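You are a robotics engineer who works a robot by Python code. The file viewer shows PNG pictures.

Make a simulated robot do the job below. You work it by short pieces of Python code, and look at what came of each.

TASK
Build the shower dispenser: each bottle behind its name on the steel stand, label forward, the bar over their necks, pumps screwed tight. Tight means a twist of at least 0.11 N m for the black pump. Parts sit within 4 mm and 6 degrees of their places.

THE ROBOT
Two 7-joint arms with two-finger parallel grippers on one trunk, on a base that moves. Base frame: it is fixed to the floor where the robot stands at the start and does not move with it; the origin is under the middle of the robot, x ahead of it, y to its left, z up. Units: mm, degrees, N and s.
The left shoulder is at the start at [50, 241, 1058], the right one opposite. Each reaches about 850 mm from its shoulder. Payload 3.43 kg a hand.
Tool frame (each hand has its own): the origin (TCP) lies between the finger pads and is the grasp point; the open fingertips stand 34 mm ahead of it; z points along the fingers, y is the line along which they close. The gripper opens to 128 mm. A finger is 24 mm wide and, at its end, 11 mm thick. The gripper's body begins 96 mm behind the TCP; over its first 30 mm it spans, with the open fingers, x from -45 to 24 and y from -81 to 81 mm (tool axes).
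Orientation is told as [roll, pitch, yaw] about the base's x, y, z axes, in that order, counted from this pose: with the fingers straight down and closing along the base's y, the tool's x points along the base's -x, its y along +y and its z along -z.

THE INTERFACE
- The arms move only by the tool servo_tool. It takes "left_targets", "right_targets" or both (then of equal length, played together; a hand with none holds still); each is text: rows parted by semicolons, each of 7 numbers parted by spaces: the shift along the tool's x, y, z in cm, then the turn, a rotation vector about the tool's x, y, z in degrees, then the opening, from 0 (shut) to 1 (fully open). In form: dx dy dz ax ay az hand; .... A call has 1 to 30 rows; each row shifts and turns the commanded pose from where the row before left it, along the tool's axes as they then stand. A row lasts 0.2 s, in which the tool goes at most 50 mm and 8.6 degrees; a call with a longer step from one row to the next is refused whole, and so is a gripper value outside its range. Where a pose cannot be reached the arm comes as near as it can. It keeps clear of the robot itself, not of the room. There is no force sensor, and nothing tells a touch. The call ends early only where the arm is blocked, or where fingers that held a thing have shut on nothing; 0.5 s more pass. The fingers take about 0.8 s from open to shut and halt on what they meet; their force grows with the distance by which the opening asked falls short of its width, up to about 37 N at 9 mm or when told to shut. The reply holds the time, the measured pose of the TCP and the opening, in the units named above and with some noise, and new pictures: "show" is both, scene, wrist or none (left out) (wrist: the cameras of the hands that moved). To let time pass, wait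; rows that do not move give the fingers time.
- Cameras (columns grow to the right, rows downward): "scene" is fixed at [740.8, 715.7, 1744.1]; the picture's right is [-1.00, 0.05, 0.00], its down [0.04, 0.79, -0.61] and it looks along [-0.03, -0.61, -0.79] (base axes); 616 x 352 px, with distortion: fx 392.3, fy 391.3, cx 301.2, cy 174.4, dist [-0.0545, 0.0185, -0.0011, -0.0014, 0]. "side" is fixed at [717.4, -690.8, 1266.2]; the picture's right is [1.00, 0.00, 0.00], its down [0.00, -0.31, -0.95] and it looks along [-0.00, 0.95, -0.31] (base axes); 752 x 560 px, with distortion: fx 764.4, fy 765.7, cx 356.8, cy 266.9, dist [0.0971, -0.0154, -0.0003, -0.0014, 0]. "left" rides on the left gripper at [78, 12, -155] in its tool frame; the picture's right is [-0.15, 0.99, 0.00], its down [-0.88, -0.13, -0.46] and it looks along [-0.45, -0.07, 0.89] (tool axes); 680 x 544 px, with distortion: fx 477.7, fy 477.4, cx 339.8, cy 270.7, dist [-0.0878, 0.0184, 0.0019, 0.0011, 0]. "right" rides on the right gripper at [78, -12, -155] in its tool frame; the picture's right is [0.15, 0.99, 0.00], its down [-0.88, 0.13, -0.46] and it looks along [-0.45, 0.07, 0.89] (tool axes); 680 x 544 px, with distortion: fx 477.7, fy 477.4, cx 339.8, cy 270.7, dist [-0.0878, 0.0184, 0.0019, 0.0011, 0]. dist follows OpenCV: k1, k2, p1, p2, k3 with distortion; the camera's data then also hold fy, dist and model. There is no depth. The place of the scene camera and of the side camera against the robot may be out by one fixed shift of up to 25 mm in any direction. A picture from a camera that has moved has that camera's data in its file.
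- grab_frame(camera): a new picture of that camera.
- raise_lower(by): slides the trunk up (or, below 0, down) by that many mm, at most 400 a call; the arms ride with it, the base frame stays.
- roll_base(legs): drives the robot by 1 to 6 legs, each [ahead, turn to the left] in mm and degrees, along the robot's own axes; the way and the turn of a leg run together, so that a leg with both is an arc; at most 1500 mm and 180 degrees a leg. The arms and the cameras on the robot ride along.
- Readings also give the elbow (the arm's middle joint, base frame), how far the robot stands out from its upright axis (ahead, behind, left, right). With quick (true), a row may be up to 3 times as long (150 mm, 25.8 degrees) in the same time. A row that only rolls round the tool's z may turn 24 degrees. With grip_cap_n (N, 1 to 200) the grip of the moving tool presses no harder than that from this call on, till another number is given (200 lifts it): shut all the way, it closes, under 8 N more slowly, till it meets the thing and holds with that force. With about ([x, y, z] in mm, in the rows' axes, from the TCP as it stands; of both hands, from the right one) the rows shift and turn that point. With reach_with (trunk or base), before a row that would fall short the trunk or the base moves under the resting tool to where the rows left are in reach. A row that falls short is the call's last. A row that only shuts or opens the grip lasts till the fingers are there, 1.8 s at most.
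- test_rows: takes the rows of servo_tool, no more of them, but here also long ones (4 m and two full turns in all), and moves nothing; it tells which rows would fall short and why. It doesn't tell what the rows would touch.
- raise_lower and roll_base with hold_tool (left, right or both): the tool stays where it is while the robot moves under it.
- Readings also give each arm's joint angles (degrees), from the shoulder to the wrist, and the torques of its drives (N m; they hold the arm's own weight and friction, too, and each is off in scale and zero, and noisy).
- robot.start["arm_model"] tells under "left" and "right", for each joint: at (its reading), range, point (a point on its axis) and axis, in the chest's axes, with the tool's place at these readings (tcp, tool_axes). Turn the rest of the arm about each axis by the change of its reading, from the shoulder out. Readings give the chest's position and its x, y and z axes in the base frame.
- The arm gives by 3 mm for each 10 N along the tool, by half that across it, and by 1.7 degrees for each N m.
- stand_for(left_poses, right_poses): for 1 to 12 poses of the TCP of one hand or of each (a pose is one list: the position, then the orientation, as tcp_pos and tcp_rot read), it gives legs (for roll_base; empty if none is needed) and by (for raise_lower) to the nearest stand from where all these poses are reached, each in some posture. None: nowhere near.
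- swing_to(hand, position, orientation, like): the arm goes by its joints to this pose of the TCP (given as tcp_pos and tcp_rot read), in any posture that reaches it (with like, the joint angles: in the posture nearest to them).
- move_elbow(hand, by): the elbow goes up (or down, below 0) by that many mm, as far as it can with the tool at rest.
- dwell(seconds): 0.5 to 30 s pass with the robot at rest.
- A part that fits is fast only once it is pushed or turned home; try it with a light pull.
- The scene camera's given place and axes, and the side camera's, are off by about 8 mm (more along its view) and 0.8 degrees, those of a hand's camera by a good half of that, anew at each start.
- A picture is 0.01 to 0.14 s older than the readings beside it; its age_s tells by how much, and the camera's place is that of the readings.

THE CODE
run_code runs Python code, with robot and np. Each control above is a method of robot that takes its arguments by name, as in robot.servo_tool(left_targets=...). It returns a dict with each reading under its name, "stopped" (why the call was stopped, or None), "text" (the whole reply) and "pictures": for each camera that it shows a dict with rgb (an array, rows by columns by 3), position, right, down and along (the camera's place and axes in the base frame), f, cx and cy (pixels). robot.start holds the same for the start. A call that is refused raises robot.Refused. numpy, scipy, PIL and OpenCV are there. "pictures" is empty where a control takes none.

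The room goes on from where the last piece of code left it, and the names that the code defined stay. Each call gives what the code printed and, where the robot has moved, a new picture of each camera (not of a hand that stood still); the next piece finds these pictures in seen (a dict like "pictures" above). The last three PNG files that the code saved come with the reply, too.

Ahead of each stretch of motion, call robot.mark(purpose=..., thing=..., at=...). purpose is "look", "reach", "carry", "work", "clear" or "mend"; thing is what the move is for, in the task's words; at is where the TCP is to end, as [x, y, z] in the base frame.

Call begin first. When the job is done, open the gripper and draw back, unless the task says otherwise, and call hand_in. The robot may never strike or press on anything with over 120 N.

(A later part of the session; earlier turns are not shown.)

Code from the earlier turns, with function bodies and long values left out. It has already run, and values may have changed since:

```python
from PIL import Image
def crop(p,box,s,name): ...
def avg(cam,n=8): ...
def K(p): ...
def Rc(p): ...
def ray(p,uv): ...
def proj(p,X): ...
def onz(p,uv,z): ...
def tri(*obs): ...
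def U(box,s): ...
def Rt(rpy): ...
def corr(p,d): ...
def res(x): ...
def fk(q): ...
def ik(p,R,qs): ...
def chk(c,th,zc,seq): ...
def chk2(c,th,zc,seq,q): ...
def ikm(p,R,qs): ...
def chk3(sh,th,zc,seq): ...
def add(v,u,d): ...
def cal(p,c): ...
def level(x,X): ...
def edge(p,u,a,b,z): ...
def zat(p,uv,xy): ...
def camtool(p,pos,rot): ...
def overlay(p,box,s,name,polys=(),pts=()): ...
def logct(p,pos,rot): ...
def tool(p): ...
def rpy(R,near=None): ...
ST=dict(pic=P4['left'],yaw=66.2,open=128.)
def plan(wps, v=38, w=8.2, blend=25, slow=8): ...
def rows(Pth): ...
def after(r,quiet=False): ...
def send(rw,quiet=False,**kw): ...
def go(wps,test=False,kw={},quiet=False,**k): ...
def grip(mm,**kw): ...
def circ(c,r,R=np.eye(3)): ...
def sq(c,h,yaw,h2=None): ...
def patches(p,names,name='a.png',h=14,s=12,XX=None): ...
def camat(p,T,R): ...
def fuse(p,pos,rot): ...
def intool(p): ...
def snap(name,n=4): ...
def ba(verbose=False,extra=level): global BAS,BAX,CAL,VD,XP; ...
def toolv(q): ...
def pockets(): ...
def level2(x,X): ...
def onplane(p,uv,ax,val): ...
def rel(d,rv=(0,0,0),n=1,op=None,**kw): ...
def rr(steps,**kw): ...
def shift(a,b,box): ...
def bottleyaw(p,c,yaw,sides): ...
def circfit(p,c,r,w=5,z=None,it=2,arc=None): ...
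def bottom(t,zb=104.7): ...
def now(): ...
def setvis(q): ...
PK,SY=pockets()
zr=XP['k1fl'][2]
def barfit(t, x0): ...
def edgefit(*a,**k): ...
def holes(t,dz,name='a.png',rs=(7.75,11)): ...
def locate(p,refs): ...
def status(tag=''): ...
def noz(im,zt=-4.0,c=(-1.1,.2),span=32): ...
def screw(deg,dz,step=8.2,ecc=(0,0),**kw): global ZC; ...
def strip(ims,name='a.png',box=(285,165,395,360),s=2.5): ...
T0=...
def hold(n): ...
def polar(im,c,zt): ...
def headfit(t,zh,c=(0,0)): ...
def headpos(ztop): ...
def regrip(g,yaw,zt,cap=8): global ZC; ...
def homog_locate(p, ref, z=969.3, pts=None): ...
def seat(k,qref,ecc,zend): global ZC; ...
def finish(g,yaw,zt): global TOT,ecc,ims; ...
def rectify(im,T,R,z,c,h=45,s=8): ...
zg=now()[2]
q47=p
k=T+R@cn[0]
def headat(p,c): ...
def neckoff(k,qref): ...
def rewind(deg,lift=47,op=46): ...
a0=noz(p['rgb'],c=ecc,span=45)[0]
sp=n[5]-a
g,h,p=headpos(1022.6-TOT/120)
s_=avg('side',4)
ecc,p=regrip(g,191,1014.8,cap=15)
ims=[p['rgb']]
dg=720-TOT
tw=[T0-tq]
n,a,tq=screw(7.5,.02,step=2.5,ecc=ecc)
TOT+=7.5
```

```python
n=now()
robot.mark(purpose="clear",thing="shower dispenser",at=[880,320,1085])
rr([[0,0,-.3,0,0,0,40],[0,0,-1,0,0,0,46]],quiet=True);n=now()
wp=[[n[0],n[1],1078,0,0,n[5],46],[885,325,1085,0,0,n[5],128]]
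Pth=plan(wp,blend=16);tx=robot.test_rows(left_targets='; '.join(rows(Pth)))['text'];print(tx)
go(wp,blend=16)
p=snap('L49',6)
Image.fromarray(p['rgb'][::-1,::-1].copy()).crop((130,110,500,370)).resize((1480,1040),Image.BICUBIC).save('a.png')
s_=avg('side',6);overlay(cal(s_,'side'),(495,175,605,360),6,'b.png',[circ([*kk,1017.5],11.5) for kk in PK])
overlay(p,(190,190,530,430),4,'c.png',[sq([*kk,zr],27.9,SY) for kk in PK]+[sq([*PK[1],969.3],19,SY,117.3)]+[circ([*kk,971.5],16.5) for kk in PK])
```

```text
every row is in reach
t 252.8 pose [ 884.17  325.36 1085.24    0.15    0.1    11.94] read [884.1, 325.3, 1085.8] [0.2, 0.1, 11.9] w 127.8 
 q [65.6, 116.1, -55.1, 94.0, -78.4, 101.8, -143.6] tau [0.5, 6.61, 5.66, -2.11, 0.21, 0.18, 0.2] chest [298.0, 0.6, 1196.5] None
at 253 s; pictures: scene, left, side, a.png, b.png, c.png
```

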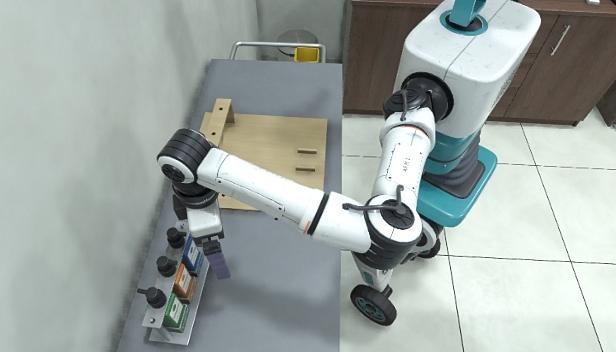

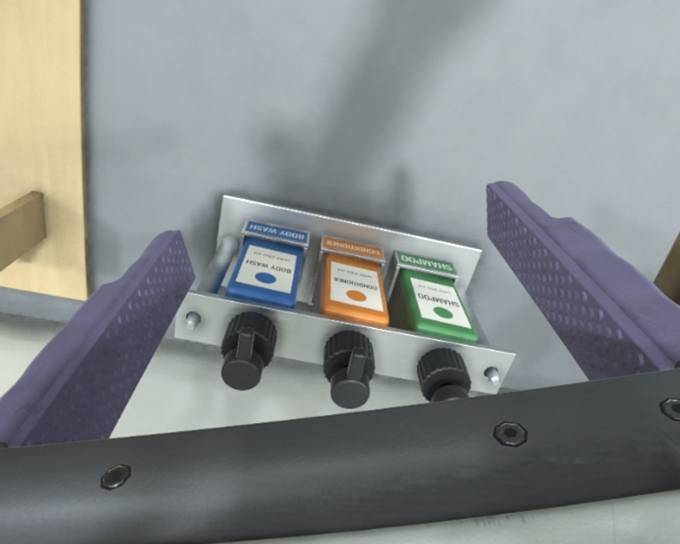

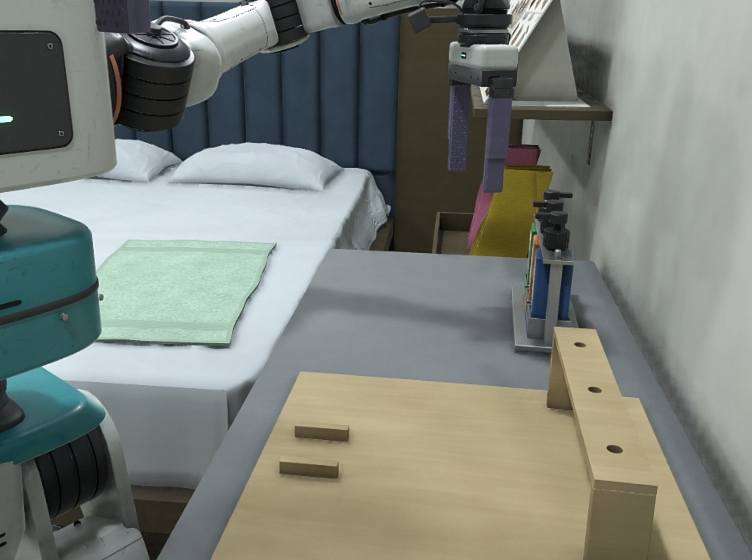

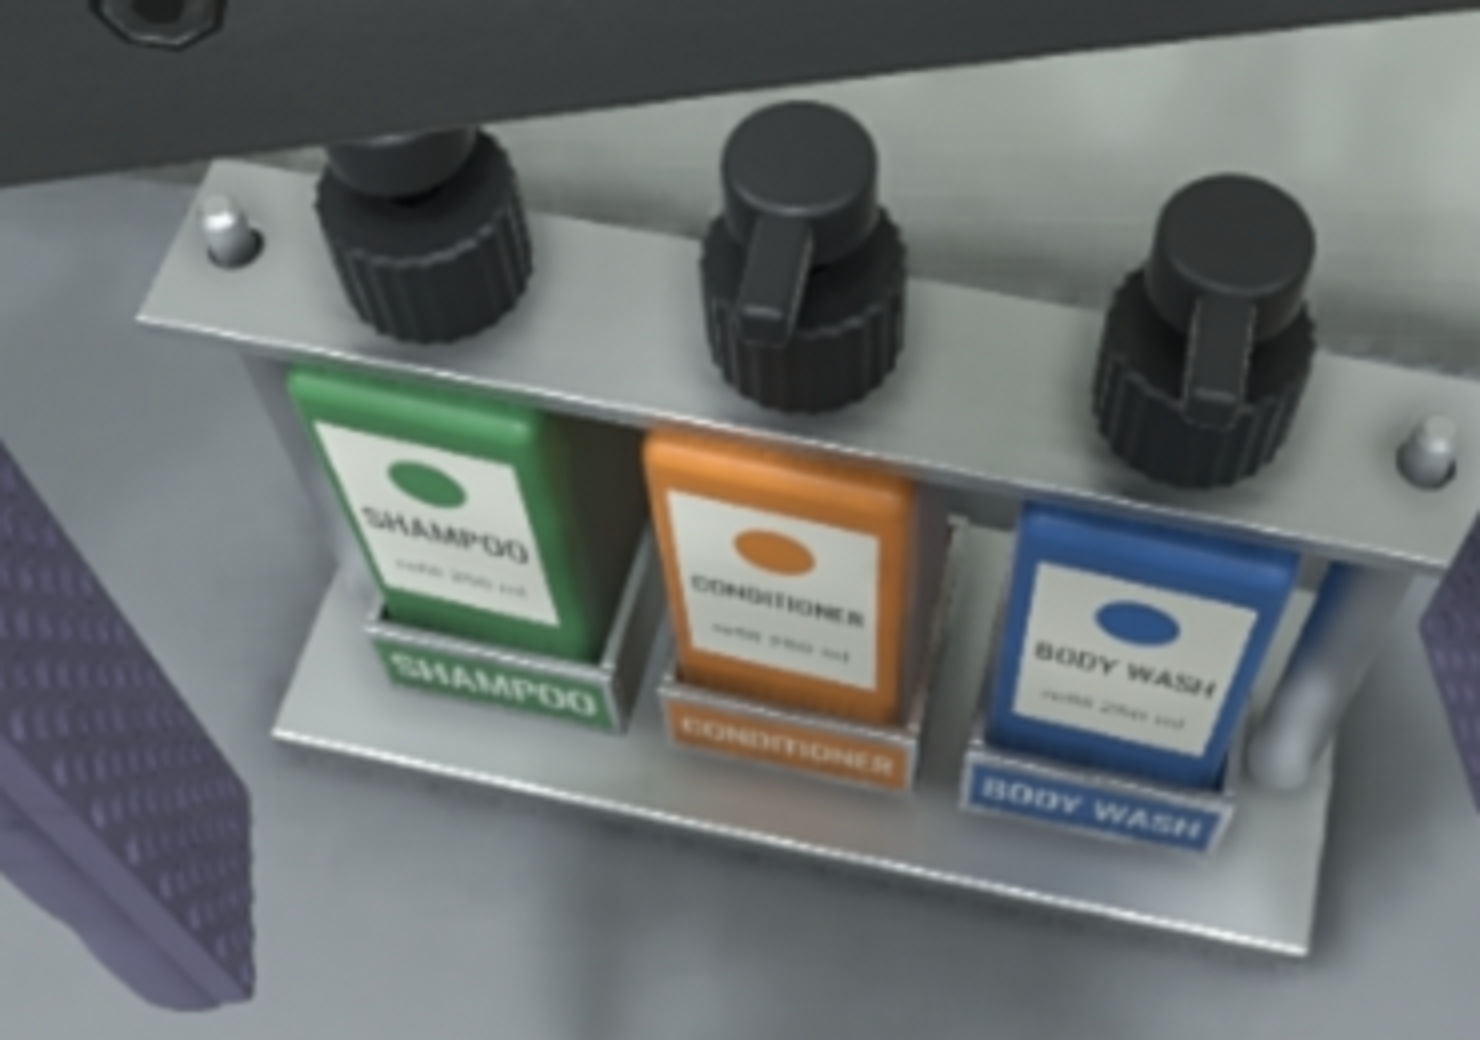

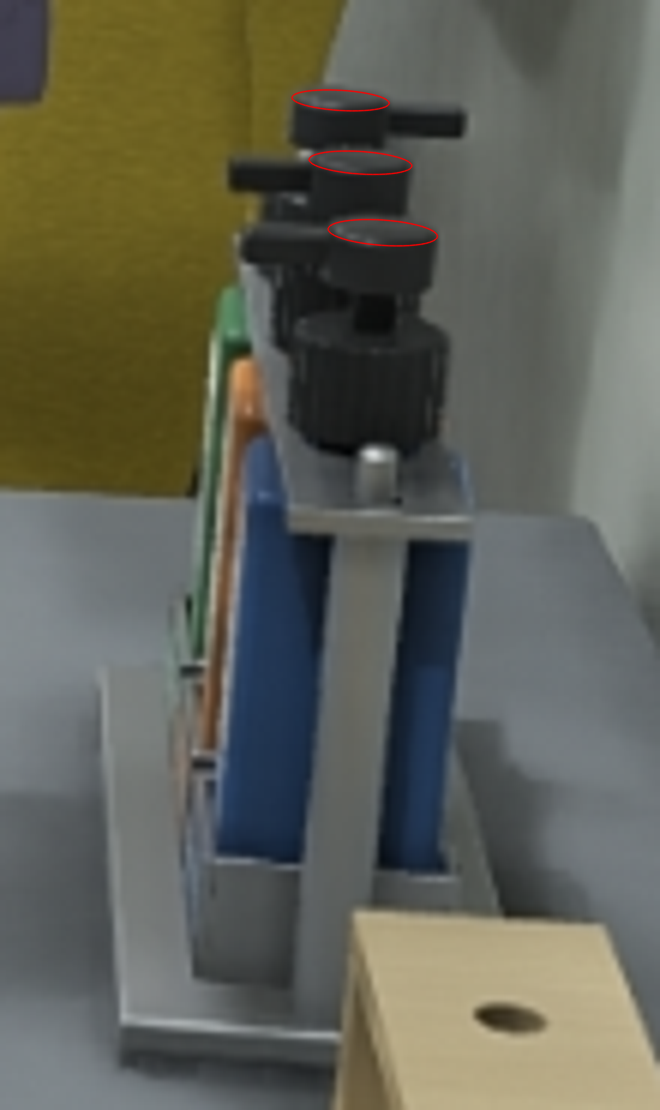

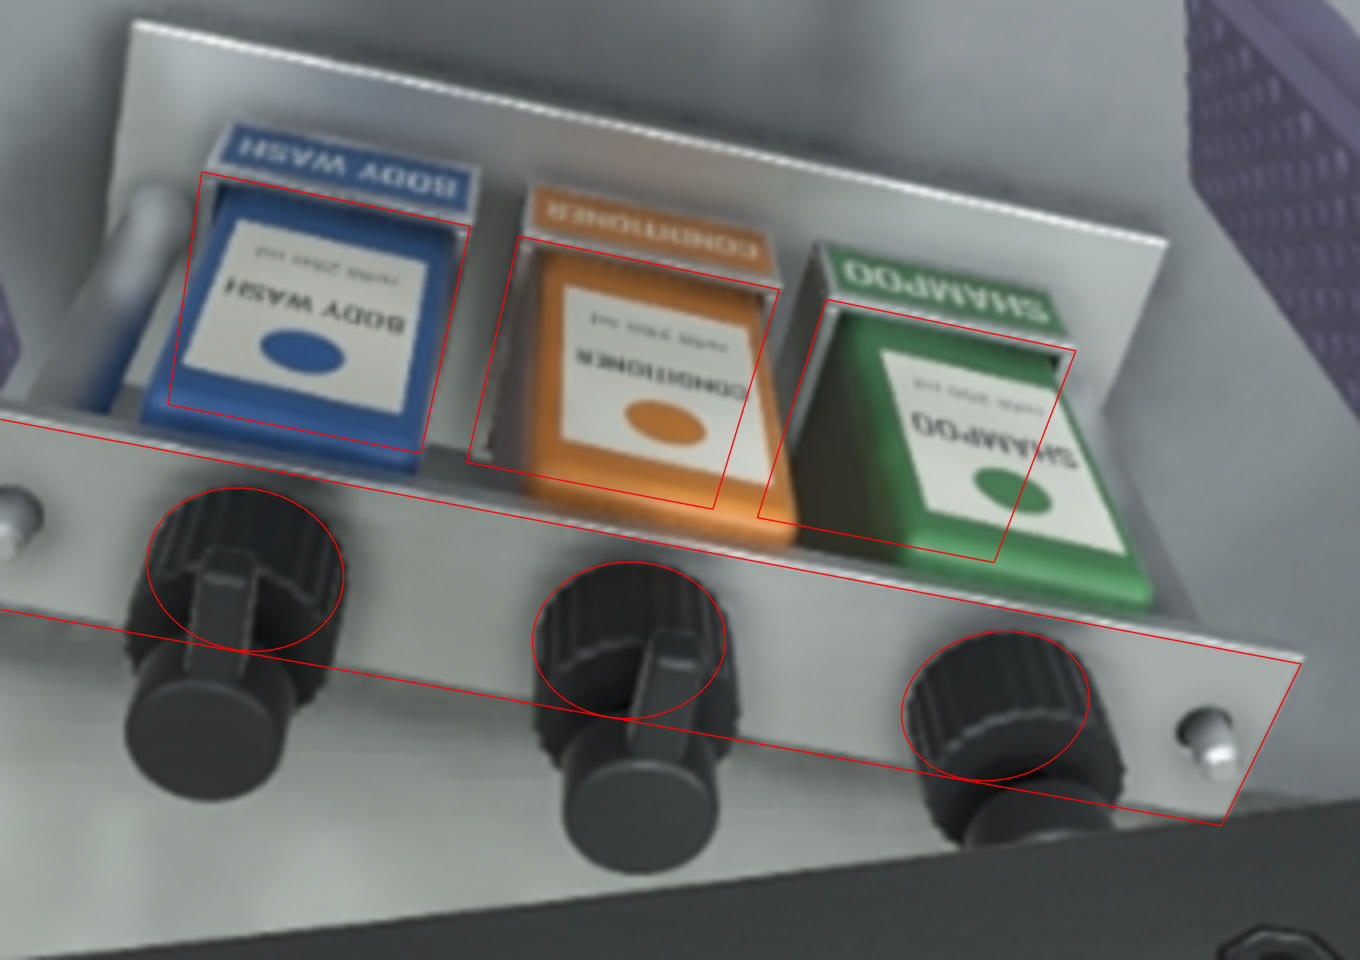

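Request:
hand_in()

```text
Handed in.
```

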